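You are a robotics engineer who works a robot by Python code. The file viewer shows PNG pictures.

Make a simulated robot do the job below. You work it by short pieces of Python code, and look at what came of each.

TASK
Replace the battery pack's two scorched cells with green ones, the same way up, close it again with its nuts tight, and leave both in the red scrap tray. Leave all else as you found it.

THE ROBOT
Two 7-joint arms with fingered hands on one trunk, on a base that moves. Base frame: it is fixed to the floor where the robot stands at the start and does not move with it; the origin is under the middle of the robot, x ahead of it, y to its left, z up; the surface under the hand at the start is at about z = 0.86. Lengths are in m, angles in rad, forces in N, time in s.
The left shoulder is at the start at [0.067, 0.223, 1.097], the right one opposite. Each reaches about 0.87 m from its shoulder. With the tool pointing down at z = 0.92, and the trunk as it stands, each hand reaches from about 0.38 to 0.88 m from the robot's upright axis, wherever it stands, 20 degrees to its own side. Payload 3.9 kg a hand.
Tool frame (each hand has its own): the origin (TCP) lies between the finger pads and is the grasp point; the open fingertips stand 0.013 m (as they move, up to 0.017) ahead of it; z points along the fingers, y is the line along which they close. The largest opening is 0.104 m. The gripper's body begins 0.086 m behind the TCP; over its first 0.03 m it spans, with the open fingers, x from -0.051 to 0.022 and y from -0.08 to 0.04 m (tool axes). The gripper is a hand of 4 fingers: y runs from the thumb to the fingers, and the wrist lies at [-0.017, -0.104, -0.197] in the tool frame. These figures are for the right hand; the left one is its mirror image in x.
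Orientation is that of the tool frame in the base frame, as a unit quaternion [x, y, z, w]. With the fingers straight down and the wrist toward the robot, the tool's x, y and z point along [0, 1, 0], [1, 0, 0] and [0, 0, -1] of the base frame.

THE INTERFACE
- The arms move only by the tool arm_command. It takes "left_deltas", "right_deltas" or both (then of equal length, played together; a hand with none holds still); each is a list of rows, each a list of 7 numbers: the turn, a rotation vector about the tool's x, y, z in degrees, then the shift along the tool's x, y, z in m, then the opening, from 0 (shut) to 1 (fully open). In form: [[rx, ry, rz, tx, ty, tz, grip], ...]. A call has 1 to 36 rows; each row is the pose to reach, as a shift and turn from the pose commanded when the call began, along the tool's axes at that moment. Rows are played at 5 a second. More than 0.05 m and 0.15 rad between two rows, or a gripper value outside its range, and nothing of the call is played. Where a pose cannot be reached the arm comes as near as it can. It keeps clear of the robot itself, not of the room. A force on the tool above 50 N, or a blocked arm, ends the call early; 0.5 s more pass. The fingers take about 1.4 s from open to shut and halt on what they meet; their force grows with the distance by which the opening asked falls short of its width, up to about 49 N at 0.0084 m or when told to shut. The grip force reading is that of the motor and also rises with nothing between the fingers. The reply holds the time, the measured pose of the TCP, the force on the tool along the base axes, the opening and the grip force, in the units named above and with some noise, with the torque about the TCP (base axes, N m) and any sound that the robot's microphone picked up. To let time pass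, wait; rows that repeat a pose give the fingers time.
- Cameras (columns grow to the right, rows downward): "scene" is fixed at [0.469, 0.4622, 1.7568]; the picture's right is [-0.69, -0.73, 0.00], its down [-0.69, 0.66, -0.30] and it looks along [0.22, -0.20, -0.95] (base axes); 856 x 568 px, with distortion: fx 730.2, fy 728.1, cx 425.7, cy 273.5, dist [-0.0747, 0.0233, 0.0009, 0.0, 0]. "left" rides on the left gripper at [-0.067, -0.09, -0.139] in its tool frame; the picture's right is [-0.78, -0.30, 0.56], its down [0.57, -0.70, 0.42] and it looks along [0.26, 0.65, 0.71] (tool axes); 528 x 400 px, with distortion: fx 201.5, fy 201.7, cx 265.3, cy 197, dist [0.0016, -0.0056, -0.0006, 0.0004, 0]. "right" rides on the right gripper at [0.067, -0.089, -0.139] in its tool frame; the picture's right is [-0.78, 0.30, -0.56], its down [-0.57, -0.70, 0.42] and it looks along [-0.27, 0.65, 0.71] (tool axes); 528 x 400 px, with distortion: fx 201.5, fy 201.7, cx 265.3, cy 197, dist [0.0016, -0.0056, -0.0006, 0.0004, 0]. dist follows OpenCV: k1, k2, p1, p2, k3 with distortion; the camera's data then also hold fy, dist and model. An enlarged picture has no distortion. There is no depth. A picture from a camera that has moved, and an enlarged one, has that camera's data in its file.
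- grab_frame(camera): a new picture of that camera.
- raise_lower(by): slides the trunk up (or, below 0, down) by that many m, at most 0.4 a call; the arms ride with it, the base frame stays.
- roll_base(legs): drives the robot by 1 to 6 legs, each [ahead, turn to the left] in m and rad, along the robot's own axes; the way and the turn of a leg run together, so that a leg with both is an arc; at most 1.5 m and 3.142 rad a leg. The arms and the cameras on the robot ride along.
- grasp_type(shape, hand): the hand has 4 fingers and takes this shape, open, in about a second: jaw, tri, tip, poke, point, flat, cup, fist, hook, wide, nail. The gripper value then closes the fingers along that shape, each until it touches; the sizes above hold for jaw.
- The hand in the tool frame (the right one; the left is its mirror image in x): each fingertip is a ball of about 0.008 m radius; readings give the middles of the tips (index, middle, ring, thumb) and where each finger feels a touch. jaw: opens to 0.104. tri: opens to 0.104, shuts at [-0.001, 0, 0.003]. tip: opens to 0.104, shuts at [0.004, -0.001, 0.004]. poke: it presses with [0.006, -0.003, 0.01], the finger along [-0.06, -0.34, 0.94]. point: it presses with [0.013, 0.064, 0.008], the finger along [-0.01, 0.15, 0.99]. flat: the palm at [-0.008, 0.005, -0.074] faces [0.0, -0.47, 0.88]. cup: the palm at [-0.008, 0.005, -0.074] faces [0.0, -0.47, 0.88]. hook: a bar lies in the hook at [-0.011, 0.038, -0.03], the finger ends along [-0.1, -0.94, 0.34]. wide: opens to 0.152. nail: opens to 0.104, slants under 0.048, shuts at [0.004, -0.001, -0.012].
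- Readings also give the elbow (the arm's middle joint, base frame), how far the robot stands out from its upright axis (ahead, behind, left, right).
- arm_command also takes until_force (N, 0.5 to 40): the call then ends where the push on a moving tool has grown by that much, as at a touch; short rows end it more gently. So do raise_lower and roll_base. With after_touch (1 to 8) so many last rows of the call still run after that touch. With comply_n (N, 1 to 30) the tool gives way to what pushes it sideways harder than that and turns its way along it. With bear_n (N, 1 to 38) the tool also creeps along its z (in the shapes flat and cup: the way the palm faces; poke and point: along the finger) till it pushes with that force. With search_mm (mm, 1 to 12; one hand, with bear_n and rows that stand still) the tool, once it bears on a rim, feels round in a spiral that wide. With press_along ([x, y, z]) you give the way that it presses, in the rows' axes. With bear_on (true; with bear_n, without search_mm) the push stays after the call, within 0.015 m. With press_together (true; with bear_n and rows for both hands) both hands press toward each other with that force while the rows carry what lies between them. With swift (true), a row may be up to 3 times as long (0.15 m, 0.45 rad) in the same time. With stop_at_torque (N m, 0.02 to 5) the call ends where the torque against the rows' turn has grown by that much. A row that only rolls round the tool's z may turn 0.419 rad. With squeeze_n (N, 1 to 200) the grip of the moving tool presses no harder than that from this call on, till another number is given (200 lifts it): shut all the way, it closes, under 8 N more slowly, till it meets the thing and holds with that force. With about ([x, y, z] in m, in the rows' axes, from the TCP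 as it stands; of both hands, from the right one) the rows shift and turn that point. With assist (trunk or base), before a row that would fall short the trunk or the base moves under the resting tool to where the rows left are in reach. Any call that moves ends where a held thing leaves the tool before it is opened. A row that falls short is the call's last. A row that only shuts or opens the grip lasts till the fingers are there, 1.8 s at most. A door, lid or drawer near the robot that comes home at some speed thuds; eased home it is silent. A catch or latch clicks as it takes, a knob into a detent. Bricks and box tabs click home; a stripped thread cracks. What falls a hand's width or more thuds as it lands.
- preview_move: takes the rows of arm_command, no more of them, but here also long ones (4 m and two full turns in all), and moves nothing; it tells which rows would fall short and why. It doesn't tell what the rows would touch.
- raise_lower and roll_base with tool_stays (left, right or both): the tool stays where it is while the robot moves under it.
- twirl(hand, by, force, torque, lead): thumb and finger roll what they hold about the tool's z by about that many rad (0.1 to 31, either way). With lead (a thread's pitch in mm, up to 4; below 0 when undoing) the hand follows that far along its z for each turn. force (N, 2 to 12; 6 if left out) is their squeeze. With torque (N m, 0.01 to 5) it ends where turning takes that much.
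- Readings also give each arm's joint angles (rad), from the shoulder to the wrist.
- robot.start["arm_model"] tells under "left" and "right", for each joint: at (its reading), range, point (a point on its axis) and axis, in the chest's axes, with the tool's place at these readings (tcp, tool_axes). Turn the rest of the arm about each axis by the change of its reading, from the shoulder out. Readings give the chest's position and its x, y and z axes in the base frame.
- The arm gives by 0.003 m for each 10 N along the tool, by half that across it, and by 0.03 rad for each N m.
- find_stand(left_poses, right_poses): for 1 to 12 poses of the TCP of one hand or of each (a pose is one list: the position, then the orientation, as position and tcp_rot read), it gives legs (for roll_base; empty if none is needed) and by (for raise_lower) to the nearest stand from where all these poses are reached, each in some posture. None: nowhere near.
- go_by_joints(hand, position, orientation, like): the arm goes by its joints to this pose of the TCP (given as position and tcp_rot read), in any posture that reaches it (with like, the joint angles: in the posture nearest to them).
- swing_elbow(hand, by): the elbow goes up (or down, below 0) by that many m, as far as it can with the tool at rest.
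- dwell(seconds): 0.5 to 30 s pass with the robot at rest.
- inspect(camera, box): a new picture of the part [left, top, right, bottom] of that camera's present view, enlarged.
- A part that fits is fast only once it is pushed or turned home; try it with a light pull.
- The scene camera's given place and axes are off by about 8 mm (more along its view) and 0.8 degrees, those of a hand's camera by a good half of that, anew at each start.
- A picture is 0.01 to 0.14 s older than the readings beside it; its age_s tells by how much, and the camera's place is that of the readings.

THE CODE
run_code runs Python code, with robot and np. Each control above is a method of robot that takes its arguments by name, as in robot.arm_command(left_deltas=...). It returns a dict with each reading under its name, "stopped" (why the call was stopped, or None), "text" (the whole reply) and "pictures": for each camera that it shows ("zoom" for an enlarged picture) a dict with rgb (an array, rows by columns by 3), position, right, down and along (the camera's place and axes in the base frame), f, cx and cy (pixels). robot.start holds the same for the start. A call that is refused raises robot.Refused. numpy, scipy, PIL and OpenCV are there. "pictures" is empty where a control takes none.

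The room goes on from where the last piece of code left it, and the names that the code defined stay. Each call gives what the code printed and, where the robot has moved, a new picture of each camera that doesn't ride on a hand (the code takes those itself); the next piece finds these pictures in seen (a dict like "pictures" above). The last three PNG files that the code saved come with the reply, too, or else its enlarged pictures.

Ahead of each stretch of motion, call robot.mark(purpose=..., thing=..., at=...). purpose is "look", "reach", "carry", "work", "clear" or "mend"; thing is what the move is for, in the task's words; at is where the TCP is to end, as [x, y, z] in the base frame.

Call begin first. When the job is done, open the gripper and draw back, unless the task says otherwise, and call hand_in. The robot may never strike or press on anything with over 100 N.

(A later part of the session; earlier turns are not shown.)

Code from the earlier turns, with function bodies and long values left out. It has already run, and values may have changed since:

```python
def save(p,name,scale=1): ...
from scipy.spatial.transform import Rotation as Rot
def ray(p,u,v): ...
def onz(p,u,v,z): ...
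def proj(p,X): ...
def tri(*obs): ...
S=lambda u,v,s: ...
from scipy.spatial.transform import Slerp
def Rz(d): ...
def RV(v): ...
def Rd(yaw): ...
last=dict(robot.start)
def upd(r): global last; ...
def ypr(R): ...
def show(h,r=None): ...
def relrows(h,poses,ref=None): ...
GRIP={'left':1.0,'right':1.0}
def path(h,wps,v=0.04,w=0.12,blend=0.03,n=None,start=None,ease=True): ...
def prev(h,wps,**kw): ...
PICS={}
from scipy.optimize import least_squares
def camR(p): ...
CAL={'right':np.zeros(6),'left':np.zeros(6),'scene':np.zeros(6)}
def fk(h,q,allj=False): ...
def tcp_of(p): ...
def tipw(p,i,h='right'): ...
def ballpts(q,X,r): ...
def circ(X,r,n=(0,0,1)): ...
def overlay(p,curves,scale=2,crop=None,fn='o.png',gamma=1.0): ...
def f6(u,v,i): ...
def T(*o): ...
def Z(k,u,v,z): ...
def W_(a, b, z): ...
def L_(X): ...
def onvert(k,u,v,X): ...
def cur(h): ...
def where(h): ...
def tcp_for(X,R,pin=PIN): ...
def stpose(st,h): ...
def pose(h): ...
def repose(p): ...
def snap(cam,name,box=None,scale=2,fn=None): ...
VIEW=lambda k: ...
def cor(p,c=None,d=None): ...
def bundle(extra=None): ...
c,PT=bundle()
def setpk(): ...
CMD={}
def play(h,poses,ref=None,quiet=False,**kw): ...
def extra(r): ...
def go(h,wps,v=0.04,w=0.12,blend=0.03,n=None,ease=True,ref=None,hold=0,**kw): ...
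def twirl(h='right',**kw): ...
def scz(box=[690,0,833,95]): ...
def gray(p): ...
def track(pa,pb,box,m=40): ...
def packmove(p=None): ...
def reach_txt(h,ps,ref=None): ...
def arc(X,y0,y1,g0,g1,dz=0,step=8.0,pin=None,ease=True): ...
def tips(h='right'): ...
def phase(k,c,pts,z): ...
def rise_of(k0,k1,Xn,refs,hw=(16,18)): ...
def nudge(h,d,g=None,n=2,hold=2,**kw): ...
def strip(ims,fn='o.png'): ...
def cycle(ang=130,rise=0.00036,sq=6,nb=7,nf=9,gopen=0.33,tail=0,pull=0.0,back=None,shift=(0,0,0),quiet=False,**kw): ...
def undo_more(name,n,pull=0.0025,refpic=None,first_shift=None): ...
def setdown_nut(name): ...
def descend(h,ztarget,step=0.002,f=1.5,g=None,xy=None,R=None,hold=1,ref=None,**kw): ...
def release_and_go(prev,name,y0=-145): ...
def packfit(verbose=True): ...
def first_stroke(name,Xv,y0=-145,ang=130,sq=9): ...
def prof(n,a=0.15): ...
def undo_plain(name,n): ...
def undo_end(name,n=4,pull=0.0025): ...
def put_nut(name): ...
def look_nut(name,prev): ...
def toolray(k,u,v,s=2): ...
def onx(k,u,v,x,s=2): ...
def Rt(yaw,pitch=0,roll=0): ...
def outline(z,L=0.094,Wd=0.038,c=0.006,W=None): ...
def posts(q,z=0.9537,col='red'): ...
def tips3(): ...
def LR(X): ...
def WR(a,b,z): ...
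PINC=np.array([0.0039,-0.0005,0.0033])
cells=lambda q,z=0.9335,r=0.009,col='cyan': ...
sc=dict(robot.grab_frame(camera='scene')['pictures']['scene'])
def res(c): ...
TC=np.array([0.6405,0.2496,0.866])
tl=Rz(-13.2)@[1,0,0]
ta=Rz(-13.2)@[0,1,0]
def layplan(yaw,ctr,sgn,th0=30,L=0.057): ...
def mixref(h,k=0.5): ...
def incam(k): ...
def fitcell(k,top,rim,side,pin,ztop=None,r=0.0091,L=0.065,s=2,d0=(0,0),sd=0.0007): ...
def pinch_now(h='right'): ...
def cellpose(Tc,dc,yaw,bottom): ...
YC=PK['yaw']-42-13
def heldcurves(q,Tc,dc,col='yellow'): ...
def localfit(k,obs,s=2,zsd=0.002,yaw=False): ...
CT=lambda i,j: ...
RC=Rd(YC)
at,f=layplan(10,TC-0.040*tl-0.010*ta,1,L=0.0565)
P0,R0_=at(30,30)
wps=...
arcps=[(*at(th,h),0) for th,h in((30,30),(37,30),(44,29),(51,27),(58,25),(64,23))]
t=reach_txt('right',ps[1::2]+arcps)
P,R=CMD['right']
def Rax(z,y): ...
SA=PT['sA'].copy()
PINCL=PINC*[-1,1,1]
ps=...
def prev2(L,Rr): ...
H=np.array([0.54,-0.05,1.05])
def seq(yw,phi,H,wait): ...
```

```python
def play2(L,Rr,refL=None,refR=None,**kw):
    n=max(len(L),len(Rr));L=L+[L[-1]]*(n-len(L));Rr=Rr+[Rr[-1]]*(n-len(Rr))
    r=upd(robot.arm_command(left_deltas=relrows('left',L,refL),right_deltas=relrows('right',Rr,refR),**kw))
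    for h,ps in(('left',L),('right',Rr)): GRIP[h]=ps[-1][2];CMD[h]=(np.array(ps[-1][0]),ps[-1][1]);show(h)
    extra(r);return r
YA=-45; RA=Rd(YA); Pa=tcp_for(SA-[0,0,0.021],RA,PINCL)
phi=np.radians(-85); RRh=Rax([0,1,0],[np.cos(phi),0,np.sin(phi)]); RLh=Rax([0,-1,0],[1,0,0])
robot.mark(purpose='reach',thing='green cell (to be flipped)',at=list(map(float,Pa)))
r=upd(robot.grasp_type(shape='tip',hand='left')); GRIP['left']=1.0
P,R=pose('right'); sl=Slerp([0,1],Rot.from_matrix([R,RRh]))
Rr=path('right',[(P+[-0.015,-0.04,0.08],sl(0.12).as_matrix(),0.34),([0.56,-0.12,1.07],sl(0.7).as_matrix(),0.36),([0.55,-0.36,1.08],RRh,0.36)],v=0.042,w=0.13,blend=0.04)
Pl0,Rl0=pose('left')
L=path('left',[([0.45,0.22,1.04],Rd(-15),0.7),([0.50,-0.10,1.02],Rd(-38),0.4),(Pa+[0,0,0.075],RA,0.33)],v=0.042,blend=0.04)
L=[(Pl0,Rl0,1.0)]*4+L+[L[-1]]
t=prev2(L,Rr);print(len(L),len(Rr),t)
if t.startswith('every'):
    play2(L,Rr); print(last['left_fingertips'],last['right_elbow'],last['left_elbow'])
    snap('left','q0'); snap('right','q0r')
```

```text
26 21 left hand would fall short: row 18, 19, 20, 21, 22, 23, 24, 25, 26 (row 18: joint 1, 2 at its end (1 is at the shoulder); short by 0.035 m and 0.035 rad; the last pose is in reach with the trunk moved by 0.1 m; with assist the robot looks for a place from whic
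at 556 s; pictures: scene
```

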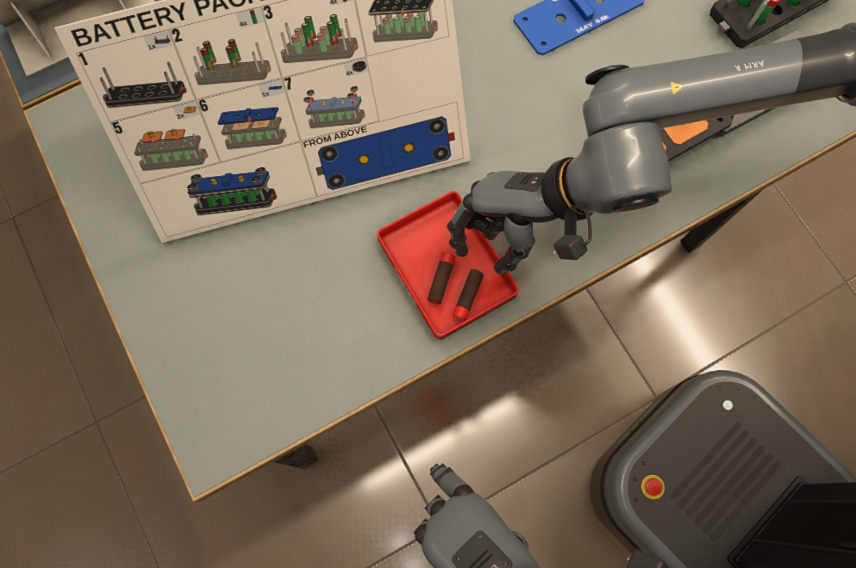

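```python
def lpath(via,yw,top=0.075,delay=4):
    RA=Rd(yw);Pa=tcp_for(SA-[0,0,0.021],RA,PINCL)
    L=path('left',[(v,Rd(y),g) for v,y,g in via]+[(Pa+[0,0,top],RA,0.33)],v=0.042,blend=0.04)
    return [(Pl0,Rl0,1.0)]*delay+L,Pa,RA
for name,via,yw in (('a',[([0.47,0.2,1.03],-18,.6)],-45),('b',[([0.52,0.2,1.03],-18,.6)],-45),('c',[([0.47,0.2,1.03],-30,.6)],-60),('d',[([0.52,0.2,1.02],-35,.6)],-70),('e',[([0.47,0.2,1.03],-10,.6)],-30),('f',[([0.47,0.2,1.0],-18,.6)],-45),('g',[([0.56,0.15,1.03],-25,.6),([0.56,-0.1,1.01],-40,.6)],-45)):
    L,Pa_,RA_=lpath(via,yw)
    L=L+[(Pa_+[0,0,0.035],RA_,.3),(Pa_,RA_,.3),(Pa_+[0,0,0.04],RA_,.3)]
    print(name,len(L),prev2(L,Rr))
```

```text
a 28 every row is in reach
b 28 every row is in reach
c 28 every row is in reach
d 28 every row is in reach
e 28 every row is in reach
f 28 every row is in reach
g 29 every row is in reach
at 556 s; pictures: scene
```

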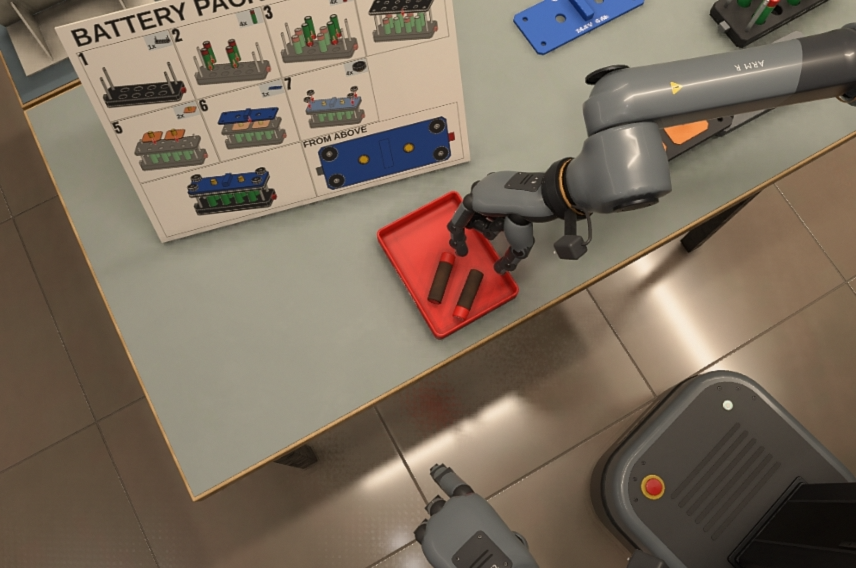

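```python
YA=-50
L,Pa,RA=lpath([([0.52,0.2,1.02],-22,.6)],YA); L=L+[L[-1]]
t=prev2(L,Rr);print(len(L),len(Rr),t)
if t.startswith('every'):
    play2(L,Rr); print(last['left_fingertips'],last['right_elbow'],last['left_elbow'],last['left_joint angles'],last['right_joint angles'],last['chest position'])
    snap('left','q0'); snap('right','q0r')
```

```text
26 21 every row is in reach
t=561.9 left p=[ 0.5246 -0.2173  0.9873] ypr=[-50.01   0.11   0.04] F=[0.6, -0.5, -0.8] T=[0.01, 0.02, -0.01] w=0.0339 gf=0.1 stop=None
t=561.9 right p=[ 0.5478 -0.3618  1.0812] ypr=[ 1.01 84.97 90.84] F=[-0.5, -0.6, -0.6] T=[0.01, -0.04, -0.01] w=0.0394 gf=0.1 stop=None
   >> left joints allow a turn about the tool's z of: [1.396, -1.571] | right joints allow a turn about the tool's z of: [0.524, -0.873]
[[-0.0086, 0.023, 0.0041], [0.0108, -0.0028, -0.0461], [0.0294, -0.007, -0.0543], [0.0002, -0.0276, 0.0034]] [0.1818, -0.4887, 1.161] [0.3786, 0.1941, 1.0785] [1.417, 0.279, -1.018, 1.614, 1.025, -1.319, 0.675] [1.18, 1.62, -1.325, 1.143, -0.389, 1.637, -1.857] [0.0013, -0.0007, 1.0982]
at 562 s; pictures: scene, q0.png, q0r.png
```

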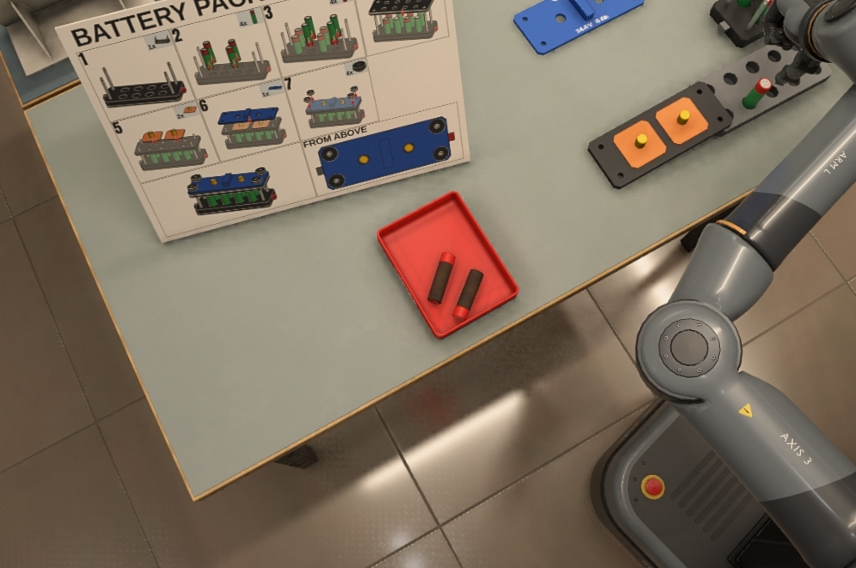

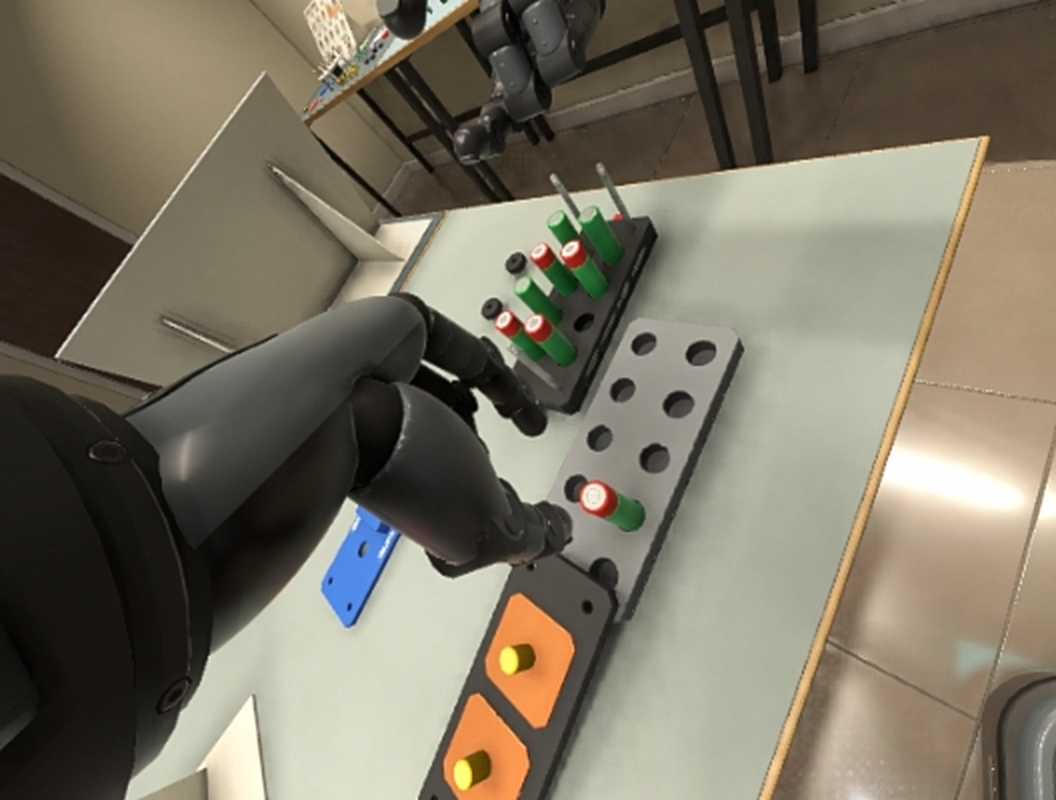

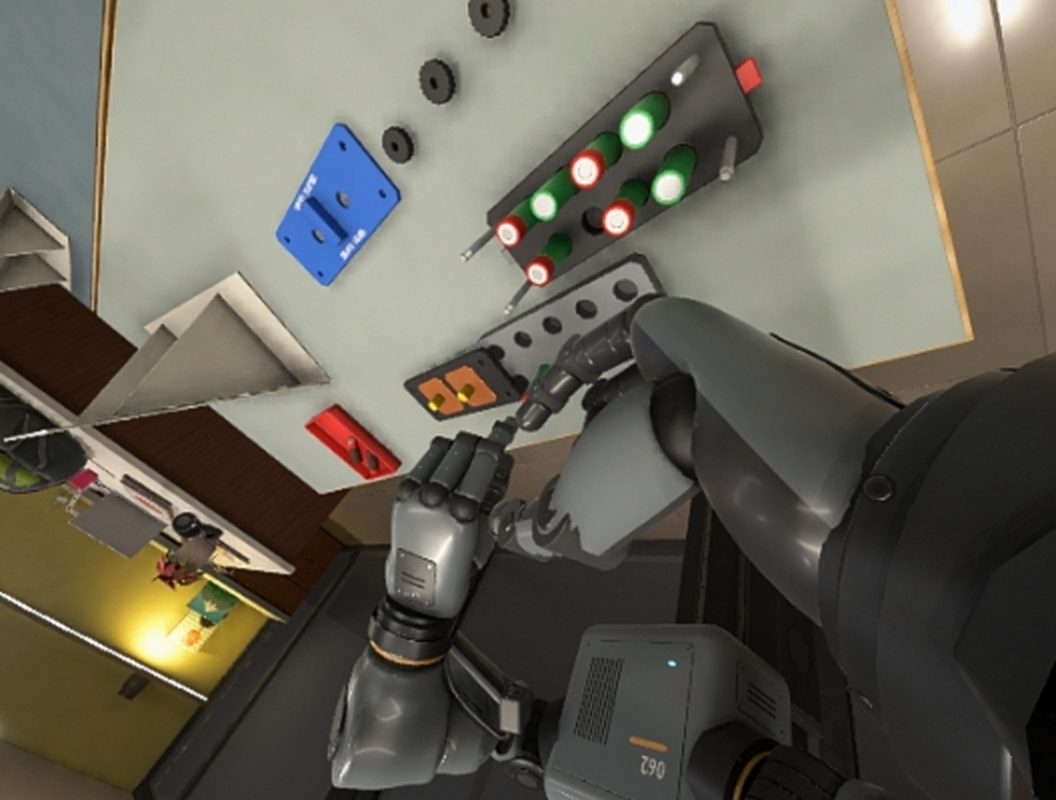

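```python
snap('left','q1',[245,170,385,285],scale=0);q=cor('q1')
RH={f'n{i+1}':WR(0.04*i,0,0.879) for i in range(5)};RH.update({f'f{i+1}':WR(0.04*i,0.044,0.879) for i in range(5)})
overlay('q1',[(q,circ(X,0.01),'red') for X in RH.values()]+[(q,circ(SA,0.004),'cyan')]+[(q,ballpts(q,tipw(q,i,'left'),0.0075),'lime') for i in(0,3)],fn='b3.png',gamma=0.7)
snap('left','q2',[230,75,365,185],scale=0);q=cor('q2');overlay('q2',posts(q)+cells(q,0.934,0.004),fn='b2.png',gamma=0.7)
```

```text
at 562 s; pictures: b3.png, b2.png
```

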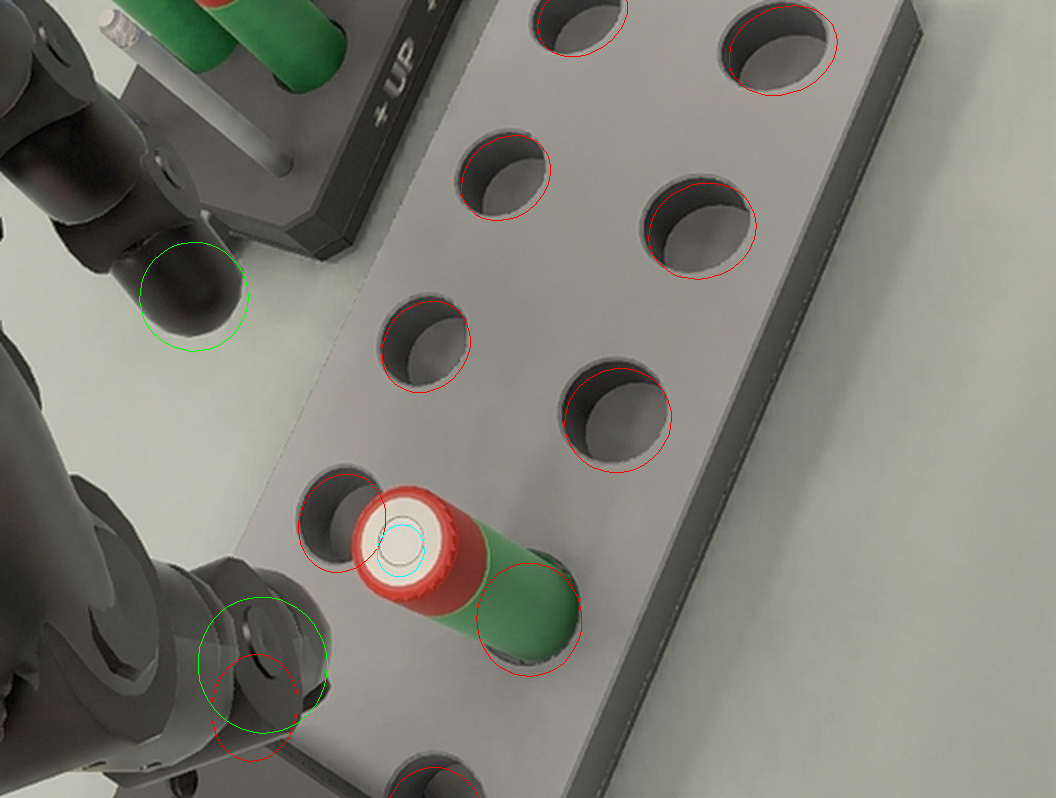

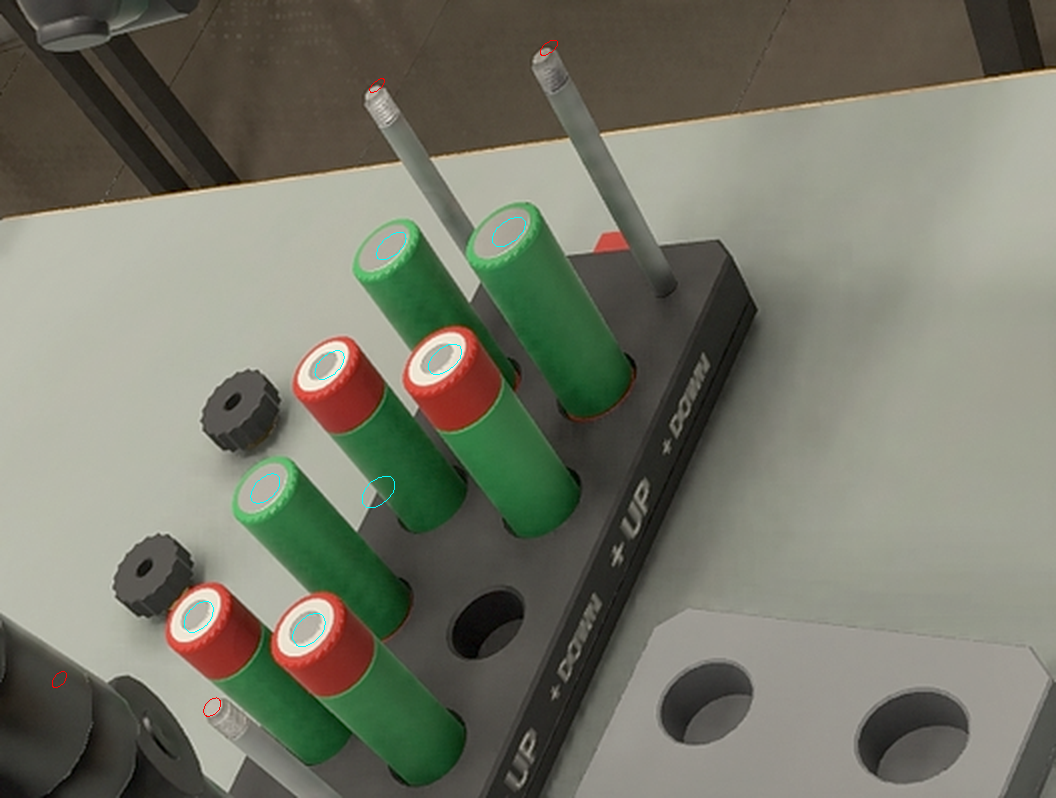

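```python
import inspect
p=snap('scene','sc_now',scale=1.5); p=snap('left','q1b')
print(last['text'][:3000])
```

```text
time_s: 561.9
left_position: [0.5246, -0.2173, 0.9873]
left_tcp_rot: [0.94, 0.342, 0.0, -0.001]
left_ft_force: [0.6, -0.5, -0.8]
left_wrist_torque: [0.01, 0.02, -0.01]
left_gripper_width: 0.0339
left_gripper_force: 0.1
left_shape: tip
left_fingertips: [[-0.0086, 0.023, 0.0041], [0.0108, -0.0028, -0.0461], [0.0294, -0.007, -0.0543], [0.0002, -0.0276, 0.0034]]
left_joint angles: [1.417, 0.279, -1.018, 1.614, 1.025, -1.319, 0.675]
left_elbow: [0.3786, 0.1941, 1.0785]
right_position: [0.5478, -0.3618, 1.0812]
right_tcp_rot: [-0.706, -0.032, -0.03, 0.707]
right_ft_force: [-0.5, -0.6, -0.6]
right_wrist_torque: [0.01, -0.04, -0.01]
right_gripper_width: 0.0394
right_gripper_force: 0.1
right_shape: tip
right_fingertips: [[0.0089, 0.0259, 0.0043], [-0.0105, -0.0044, -0.0455], [-0.0295, -0.0072, -0.0542], [0.0001, -0.027, 0.0021]]
right_joint angles: [1.18, 1.62, -1.325, 1.143, -0.389, 1.637, -1.857]
right_elbow: [0.1818, -0.4887, 1.161]
left joints allow a turn about the tool's z of: [1.396, -1.571]
right joints allow a turn about the tool's z of: [0.524, -0.873]
trunk travel left (down, up): [-0.551, 0.389]
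robot x, y, heading: [0.0012, 0.0005, -0.005]
stands out: [0.623, 0.237, 0.289, 0.647]
chest position: [0.0013, -0.0007, 1.0982]
chest axes: [[1.0, 0.0, -0.0001], [0.0, 1.0, 0.0], [0.0001, 0.0, 1.0]]
at 562 s; pictures: sc_now.png, q1b.png
```

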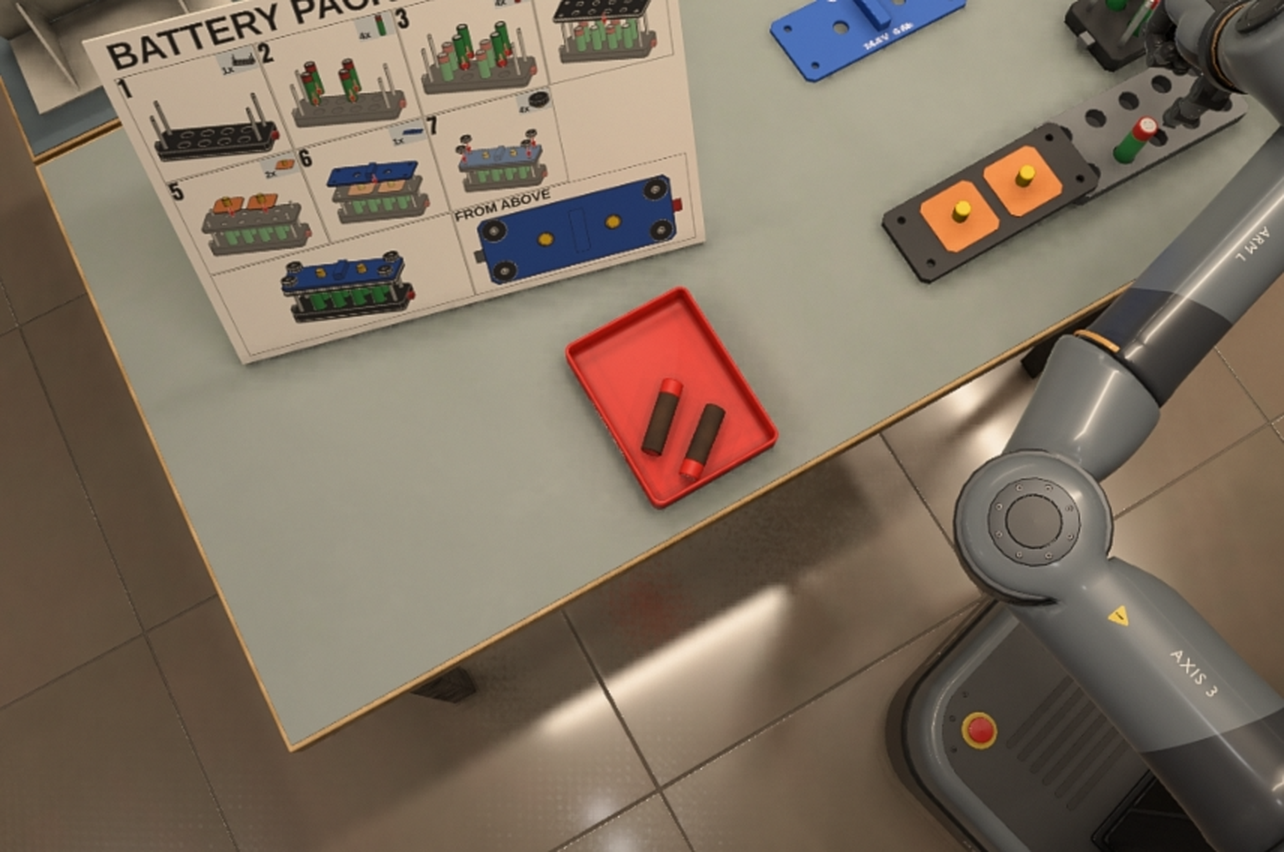

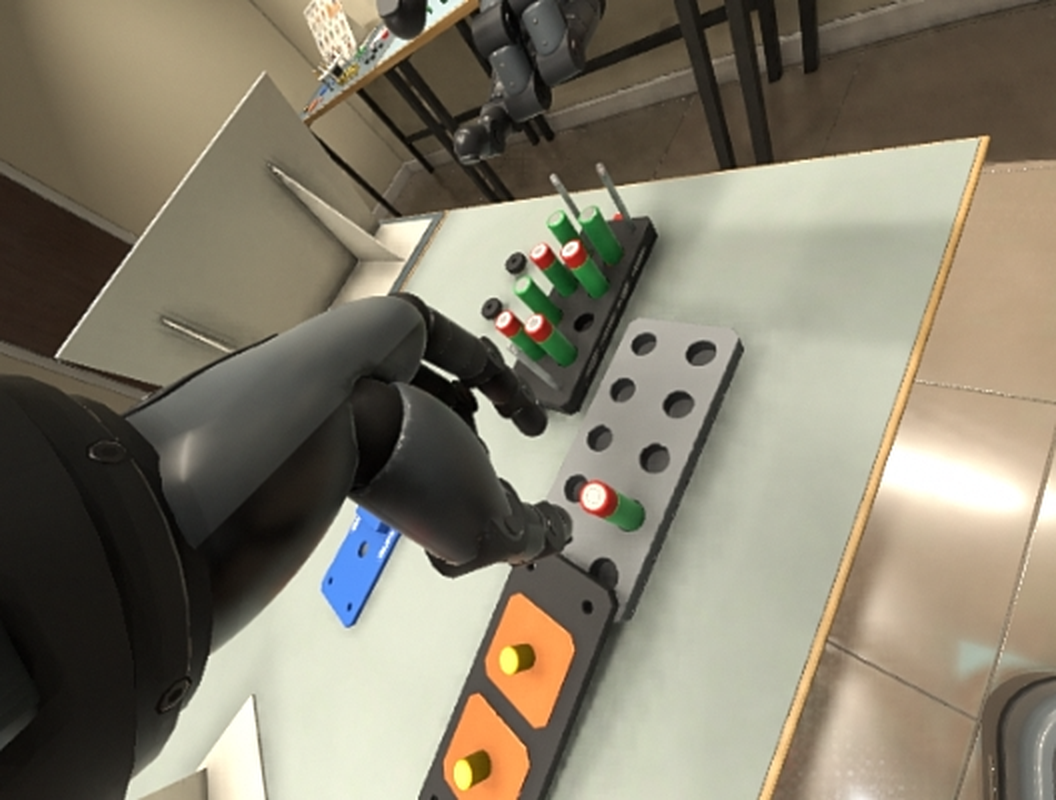

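```python
robot.mark(purpose='reach',thing='green cell',at=[float(x) for x in Pa])
r=go('left',[(Pa,RA,0.33)],v=0.022,ref=CMD['left'],hold=1)
tips('left')
snap('left','q3',box=[170,140,350,300],scale=None)
q=cor('q3')
P,R=pose('left')
cur=[(q,circ(SA,0.0091),'yellow'),(q,circ(SA-[0,0,0.021],0.0091),'yellow'),(q,ballpts(q,tipw(q,0,'left'),0.008),'cyan'),(q,ballpts(q,tipw(q,3,'left'),0.008),'cyan')]
overlay(q,cur,scale=2,fn='q3o.png',gamma=0.7)
snap('scene','q3s',box=[700,30,856,150],scale=1.5)
print(PICS['q3']['rgb'].shape)
```

```text
t=563.3 left p=[ 0.5255 -0.2196  0.9114] ypr=[-50.01   0.11   0.04] F=[0.5, 0.0, -0.1] T=[-0.04, -0.04, -0.03] w=0.0339 gf=0.1 stop=None
   >> left joints allow a turn about the tool's z of: [1.396, -1.396]
   tips [-0.0086  0.023   0.0041] [ 0.0002 -0.0276  0.0034] dist 0.0514 mid [-0.0042 -0.0023  0.0037] touch None
(399, 528, 3)
at 563 s; pictures: scene, q3o.png, q3s.png
```

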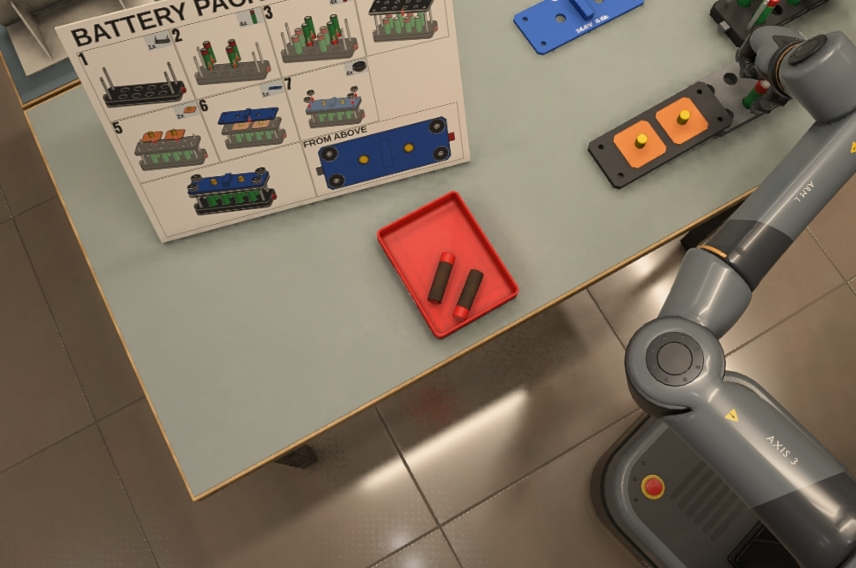

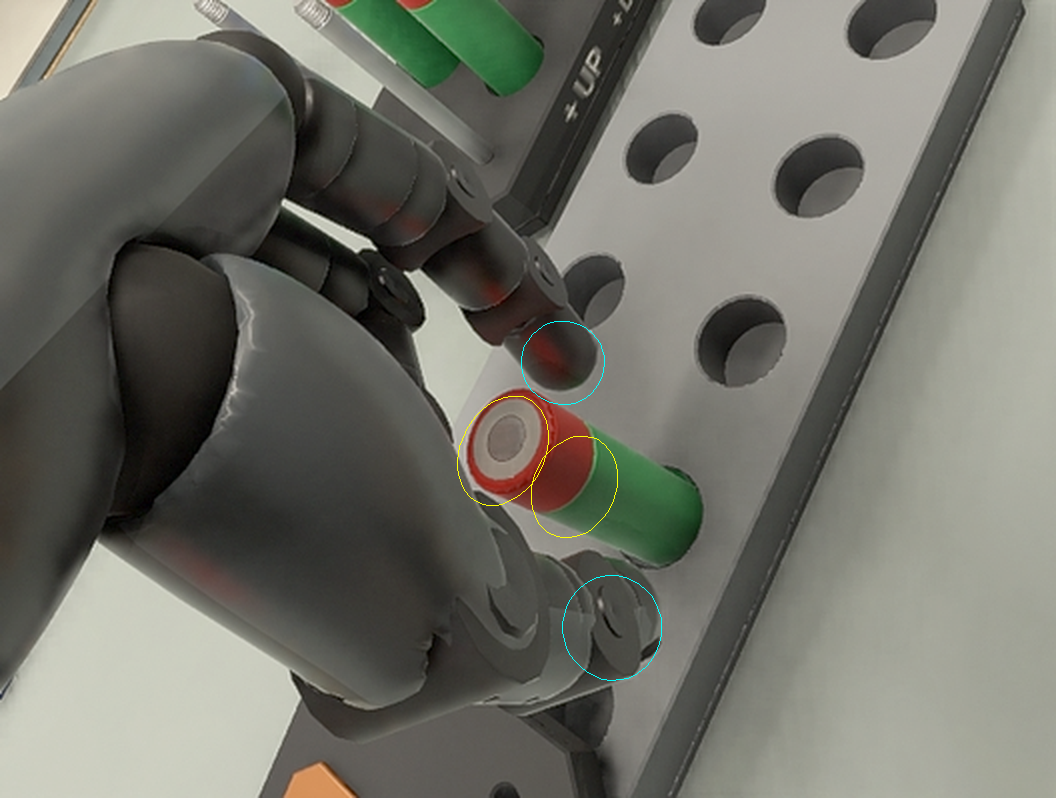

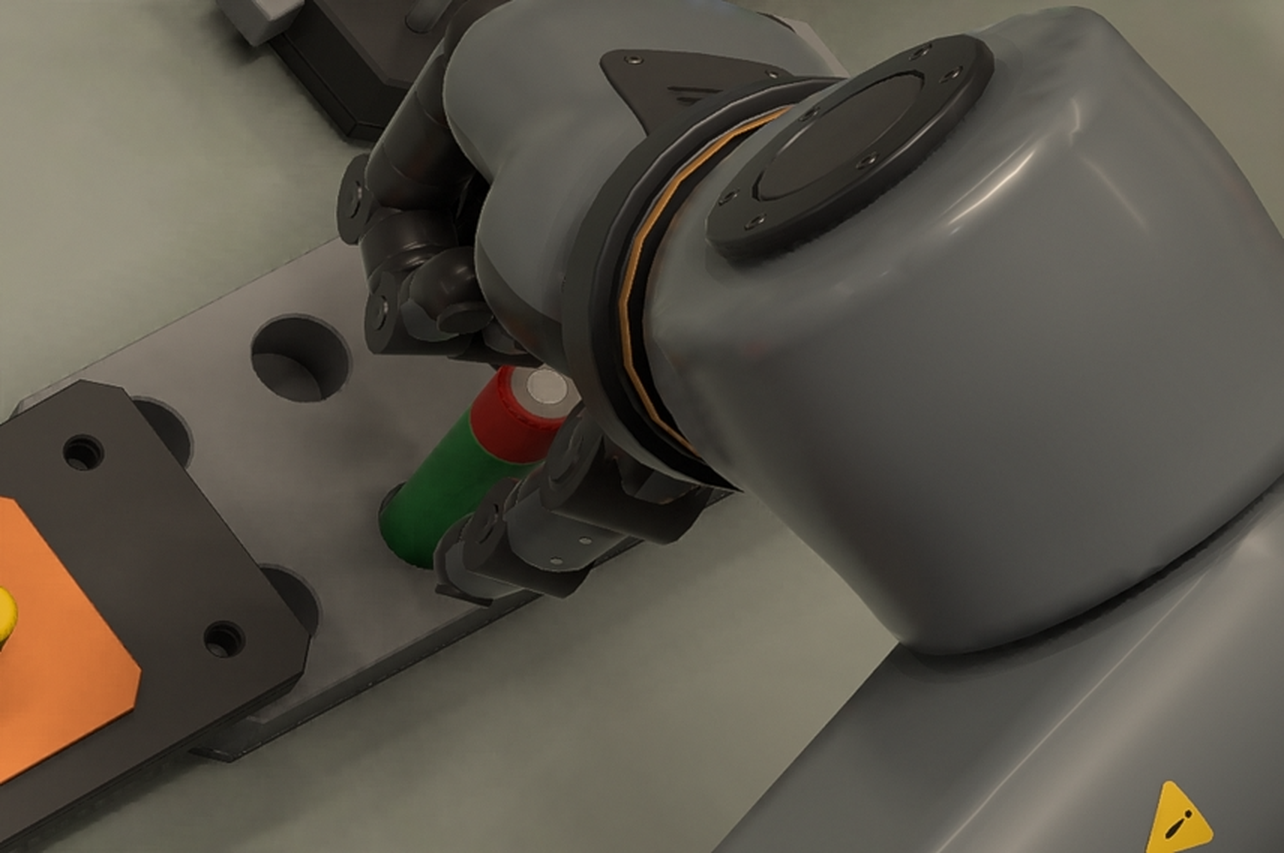

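```python
print(RH)
obs=[('q1',SA,400,540),('q1',RH['f3'],424,340),('q1',RH['f4'],502,173),('q1',RH['n3'],613,409),('q1',RH['n4'],697,225),('q1',RH['n5'],776,47),
('q3',SA,506,437),('q3',RH['n3'],742,341),('q3',RH['n4'],819,175),('q3',RH['f4'],661,148)]
def res(x):
    out=[]
    for k,X,u,v in obs:
        d=np.r_[x[6:9] if k=='q1' else x[9:12],0,0,0]
        q=cor(k,c=x[:6],d=d); out+=list((proj(q,X+(x[12:15] if X is SA else 0))[0]-S(u,v,2))/q['f']/0.002)
    for k,u,v in(('q1',188,284),('q3',557,352)):
        q=cor(k,c=x[:6]); out+=list((proj(q,tipw(q,0,'left'))[0]-S(u,v,2))/q['f']/0.003)
    out+=list(x[:3]/0.005)+list(x[3:6]/0.008)+list(x[6:12]/0.0012)+list(x[12:15]/np.array([.001,.001,.0005]))
    return np.array(out)
s=least_squares(res,np.zeros(15),x_scale=1e-3);print(np.round(s.x*1000,2),np.round(s.fun,1))
CAL['left']=s.x[:6].copy()
q=cor('q3',d=np.r_[s.x[9:12],0,0,0]);P,R=tcp_of(q['raw']);P=P+s.x[9:12]
print('cell top in tool',R.T@(SA+s.x[12:15]-P))
q0=cor('q3')
cur=[(q,circ(SA+s.x[12:15],0.0091),'yellow'),(q,circ(SA+s.x[12:15]-[0,0,0.021],0.0091),'yellow'),(q0,ballpts(q0,tipw(q0,0,'left'),0.008),'cyan'),(q0,ballpts(q0,tipw(q0,3,'left'),0.008),'cyan')]
cur+=[(q,circ(X,0.0098),'red') for X in RH.values()]
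overlay(q,cur,scale=2,fn='q3o.png',gamma=0.7)
```

```text
{'n1': array([ 0.5314, -0.1804,  0.879 ]), 'n2': array([ 0.5216, -0.2192,  0.879 ]), 'n3': array([ 0.5119, -0.258 ,  0.879 ]), 'n4': array([ 0.5021, -0.2968,  0.879 ]), 'n5': array([ 0.4924, -0.3356,  0.879 ]), 'f1': array([ 0.5741, -0.1911,  0.879 ]), 'f2': array([ 0.5643, -0.2299,  0.879 ]), 'f3': array([ 0.5546, -0.2687,  0.879 ]), 'f4': array([ 0.5448, -0.3075,  0.879 ]), 'f5': array([ 0.535 , -0.3463,  0.879 ])}
[ 0.79  2.08 -3.25  2.31  0.07  1.85  0.81 -0.26  0.55  0.4   0.31  0.67 -0.35  0.12 -0.13] [ 0.3 -0.1 -0.2 -0.1  0.1  0.  -0.   0.7 -0.3 -0.4 -0.3 -0.4 -0.4 -0.  -0.5  0.1  0.4  0.3  0.5 -0.4  0.1 -0.2  0.6  0.4  0.2  0.4 -0.7  0.3  0.   0.2  0.7
 -0.2  0.5  0.3  0.3  0.6 -0.3  0.1 -0.3]
cell top in tool [-0.0034 -0.0029 -0.0184]
at 563 s; pictures: q3o.png
```

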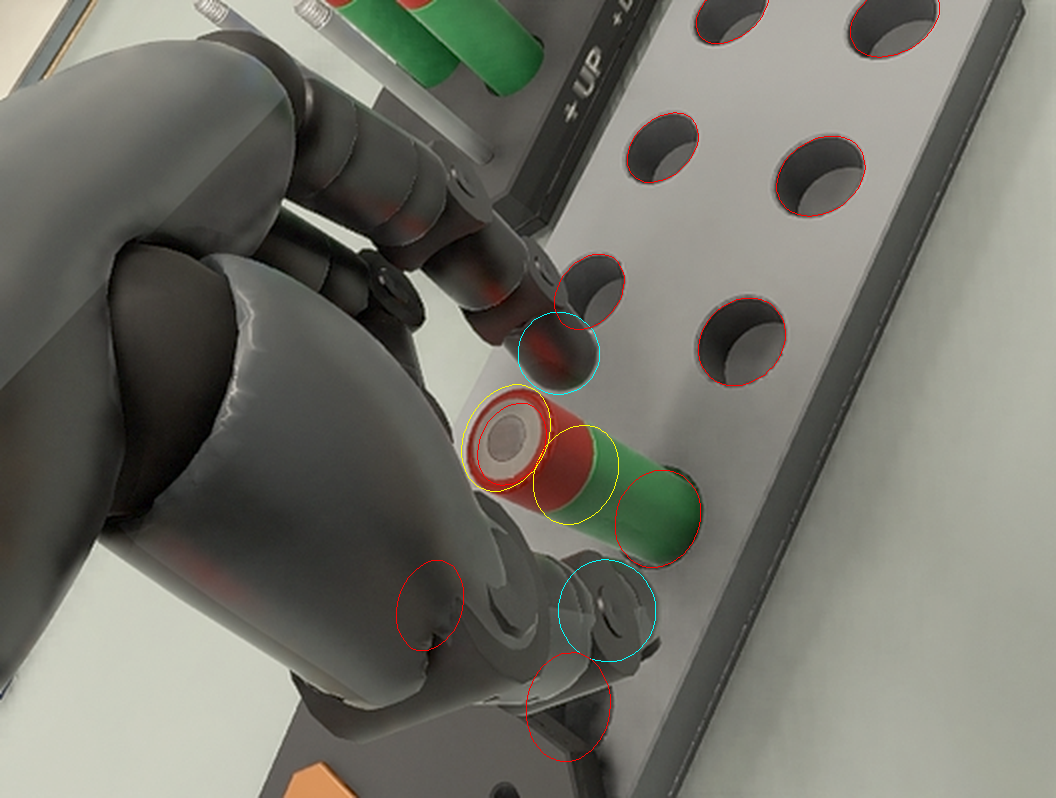

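```python
robot.mark(purpose='carry',thing='green cell',at=[0.54,-0.05,1.05])
P,R=CMD['left']
r=play('left',[(P,R,0.26),(P,R,0.0),(P,R,0.0)],ref=(P,R),squeeze_n=12); tips('left')
snap('left','q4',box=[170,140,350,300],scale=2)
```

```text
t=565.8 left p=[ 0.5257 -0.2198  0.9111] ypr=[-50.01   0.11   0.04] F=[0.0, -0.3, -0.3] T=[0.03, -0.03, -0.04] w=0.0127 gf=6.4 stop=None
   >> left_mean force: [-0.18, 0.03, -0.07] | left_touch: [[-0.0056, 0.0093, 0.0038], -, -, [0.0005, -0.0086, 0.0025]] | right_mean force: [0.32, -0.02, 0.16] | left joints allow a turn about the tool's z of: [1.396, -1.396]
   tips [-0.0082  0.0134  0.0041] [ 0.002  -0.0137  0.0019] dist 0.029 mid [-0.0031 -0.0001  0.003 ] touch [[-0.0056, 0.0093, 0.0038], None, None, [0.0005, -0.0086, 0.0025]]
at 566 s; pictures: scene, q4.png
```

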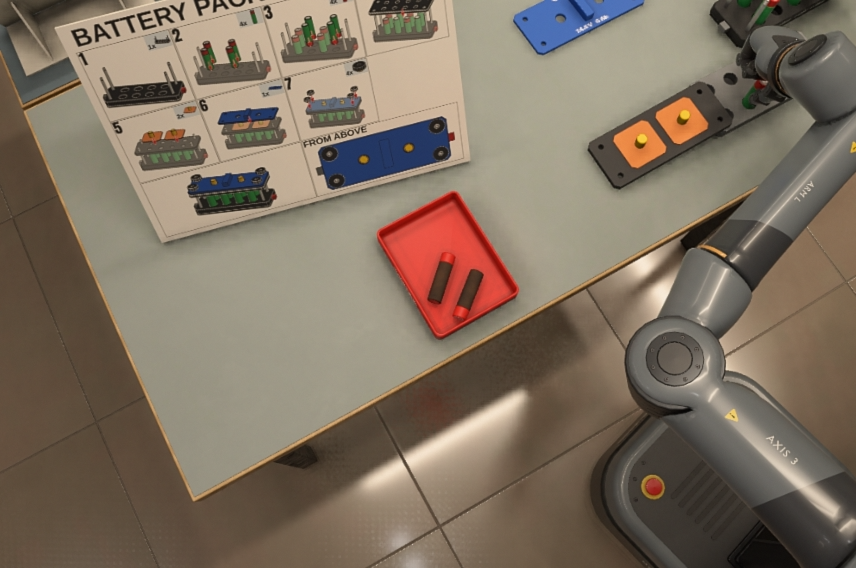

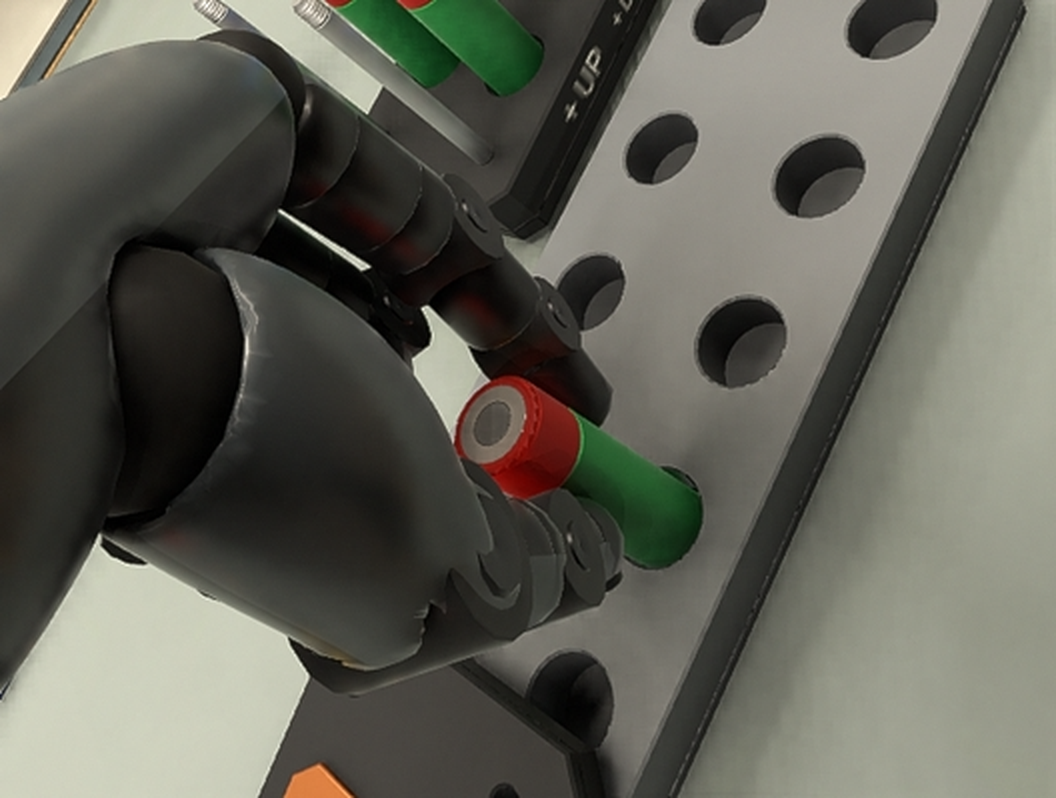

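```python
def RLf(phi): # phi=0: y=+x ; phi=-90: thumb on top ; +90: thumb below
    a=np.radians(phi); return Rax([0,-1,0],[np.cos(a),0,np.sin(a)])
def plan(H,phi,n=24):
    RL_=RLf(phi);P,R=CMD['left']
    L=path('left',[(P+[0,0,0.045],R,0),(np.array(H),RL_,0)],v=0.04,w=0.12,blend=0.025,start=(P,R),n=n)
    Pr,Rr=CMD['right']
    Rr_=path('right',[(np.array(H)+[0,-0.10,0],RRh,0.36)],start=(Pr,Rr),n=n)
    return L,Rr_
for H,phi in(((0.54,-0.05,1.05),0),((0.54,-0.02,1.05),-45),((0.54,0.0,1.05),-70),((0.54,0.0,1.05),-85),((0.54,-0.05,1.10),45),((0.54,-0.05,1.12),80)):
    L,Rr_=plan(H,phi,n=30); print(H,phi,prev2(L,Rr_))
```

```text
(0.54, -0.05, 1.05) 0 every row is in reach
(0.54, -0.02, 1.05) -45 every row is in reach
(0.54, 0.0, 1.05) -70 every row is in reach
(0.54, 0.0, 1.05) -85 every row is in reach
(0.54, -0.05, 1.1) 45 every row is in reach
(0.54, -0.05, 1.12) 80 every row is in reach
at 566 s; pictures: scene
```

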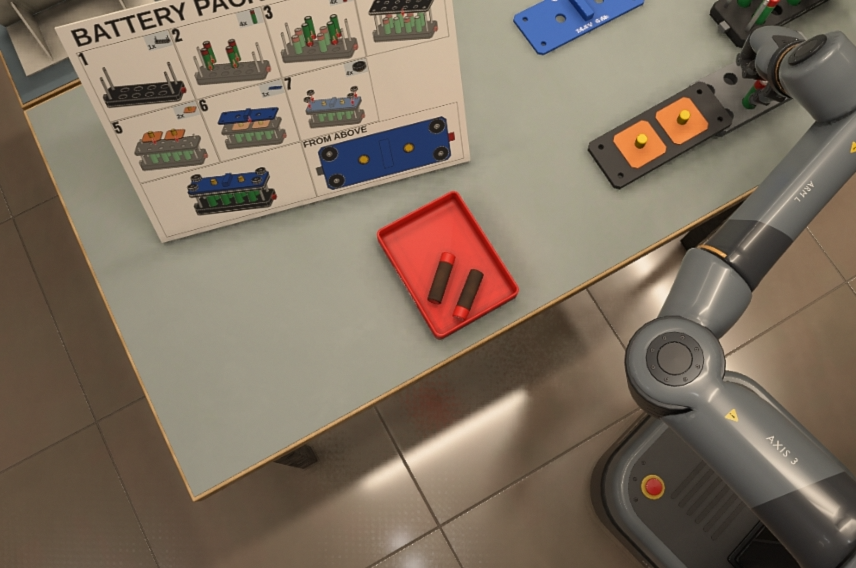

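```python
def plan2(H,n=26,pit=-85,gap=0.10):
    P,R=CMD['left'];H=np.array(H)
    wp=[(P+[0,0,0.04],R,0)]
    for t in np.linspace(0,1,7)[1:]:
        a=P+[0,0,0.04]; X=a+(H-a)*t; X[2]=a[2]+(H[2]-a[2])*(1-(1-t)**1.8)
        wp.append((X,Rt(-50-40*t,pit*t**1.3),0))
    L=path('left',wp,v=0.04,w=0.12,blend=0.02,start=(P,R),n=n)
    RL_=wp[-1][1]; ax=RL_[:,2]; C=H+RL_@np.array([-0.003,0,0.0465])   # minus end
    Rr_=Rt(-90,180+pit); Pg=tcp_for(C-ax*0.012,Rr_,PINC)
    Pr,Rr=CMD['right']
    Rp=path('right',[(Pg+ax*(gap-0.036),Rr_,0.36)],start=(Pr,Rr),n=n)
    return L,Rp,Pg,Rr_
for H,pit in(((0.54,-0.05,1.10),-85),((0.54,-0.08,1.10),-80),((0.54,-0.05,1.08),-75),((0.54,-0.10,1.08),-75)):
    L,Rp,Pg,Rr_=plan2(H,pit=pit)
    print(H,pit,Pg,'maxstep',max(np.linalg.norm(a[0]-b[0]) for a,b in zip(L,L[1:])).round(3),max(np.linalg.norm(Rot.from_matrix(a[1].T@b[1]).as_rotvec()) for a,b in zip(L,L[1:])).round(3))
    print('  ',prev2(L+[L[-1]]*3,Rp+[(Pg+Rr_[:,2]*d,Rr_,0.36) for d in(-0.04,-0.02,0)]))
    # and on to the pack
    Lc=L[3::3]+[L[-1]]*3+[(L[-1][0]-L[-1][1][:,2]*0.1,L[-1][1],0.4)]
    Rc=Rp[3::3]+[Rp[-1],(Pg,Rr_,0.3),(Pg,Rr_,0.3),(Pg,Rr_,0)]
    Pc=np.array([0.5885,-0.3742,0.927])
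    Rc+=[(Pg+(Pc+[-0.03,0,0.06]-Pg)*t,Rt(-90+(YC+90)*t,(180+pit)*(1-t)),0) for t in np.linspace(0,1,7)[1:]]+[(Pc+[0,0,0.035],RC,0),(Pc,RC,0)]
    print('  ',prev2(Lc,Rc))
```

```text
(0.54, -0.05, 1.1) -85 [ 0.5331 -0.0876  1.0962] maxstep 0.022 0.086
   every row is in reach
   every row is in reach
(0.54, -0.08, 1.1) -80 [ 0.5331 -0.1171  1.0929] maxstep 0.021 0.081
   every row is in reach
   every row is in reach
(0.54, -0.05, 1.08) -75 [ 0.5331 -0.0864  1.0697] maxstep 0.02 0.078
   every row is in reach
   every row is in reach
(0.54, -0.1, 1.08) -75 [ 0.5331 -0.1364  1.0697] maxstep 0.018 0.078
   every row is in reach
   every row is in reach
at 566 s; pictures: scene
```

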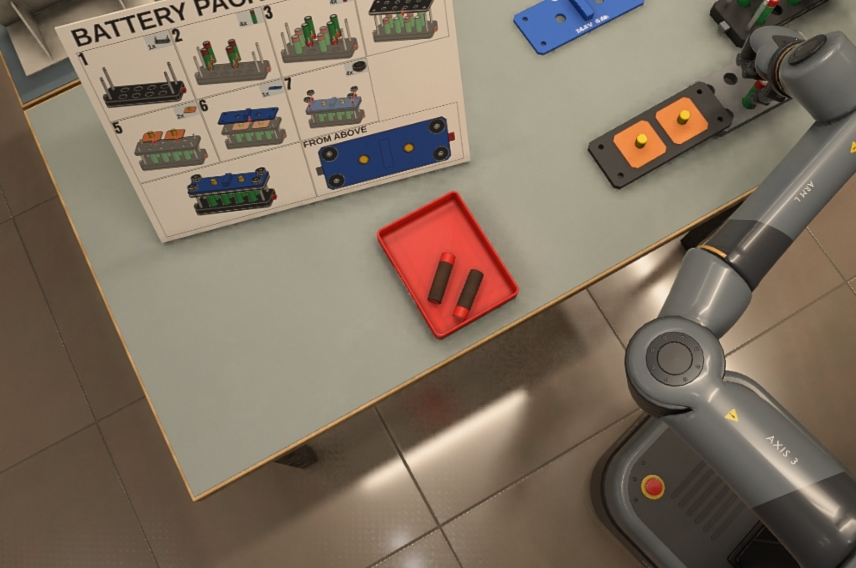

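```python
H=np.array([0.54,-0.08,1.09]);pit=-80
L,Rp,Pg,RRg=plan2(H,n=27,pit=pit,gap=0.085)
Pr,Rr=CMD['right']
Rp=[(Pr,Rr,0.36)]*9+path('right',[Rp[-1]],start=(Pr,Rr),n=18)
kp=np.array([[0,0.03,0.0],[0,0.07,-0.05],[0,0.05,-0.1],[0,0,0.047],[0,-0.03,0]])
print('min gap',min(np.min(np.linalg.norm((a[0]+kp@a[1].T)[:,None]-(b[0]+np.array([[0,0.03,0.012],[0,-0.03,0.012]])@b[1].T)[None],axis=2)) for a,b in zip(L,Rp)))
print(prev2(L,Rp))
r=play2(L+[L[-1]],Rp+[Rp[-1]],refL=CMD['left'],refR=CMD['right'])
tips('left');tips('right')
snap('right','h1r',box=[170,140,350,300],scale=2);snap('left','h1l',box=[170,140,350,300],scale=2);snap('scene','h1s',box=[720,10,856,110],scale=1.2)
```

```text
min gap 0.04111812252523226
every row is in reach
t=571.9 left p=[ 0.5407 -0.0816  1.0895] ypr=[-88.6  -79.77  -1.32] F=[0.2, -1.0, -0.9] T=[-0.01, -0.04, 0.01] w=0.0127 gf=12.0 stop=None
t=571.9 right p=[ 0.5335 -0.1645  1.0763] ypr=[  90.42   79.86 -179.5 ] F=[-0.3, 1.0, -0.4] T=[0.0, -0.02, 0.04] w=0.0394 gf=0.1 stop=None
   >> left_touch: [[-0.0066, 0.009, 0.0046], -, -, [-0.0016, -0.0076, 0.0028]] | left joints allow a turn about the tool's z of: [2.443, -4.014] | right joints allow a turn about the tool's z of: [5.061, -0.873]
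   tips [-0.0082  0.0134  0.0041] [-0.0001 -0.0143  0.0027] dist 0.0289 mid [-0.0042 -0.0004  0.0034] touch [[-0.0066, 0.009, 0.0046], None, None, [-0.0016, -0.0076, 0.0028]]
   tips [0.0089 0.0259 0.0043] [ 0.0001 -0.027   0.0021] dist 0.0537 mid [ 0.0045 -0.0006  0.0032] touch None
at 572 s; pictures: scene, h1r.png, h1l.png, h1s.png
```

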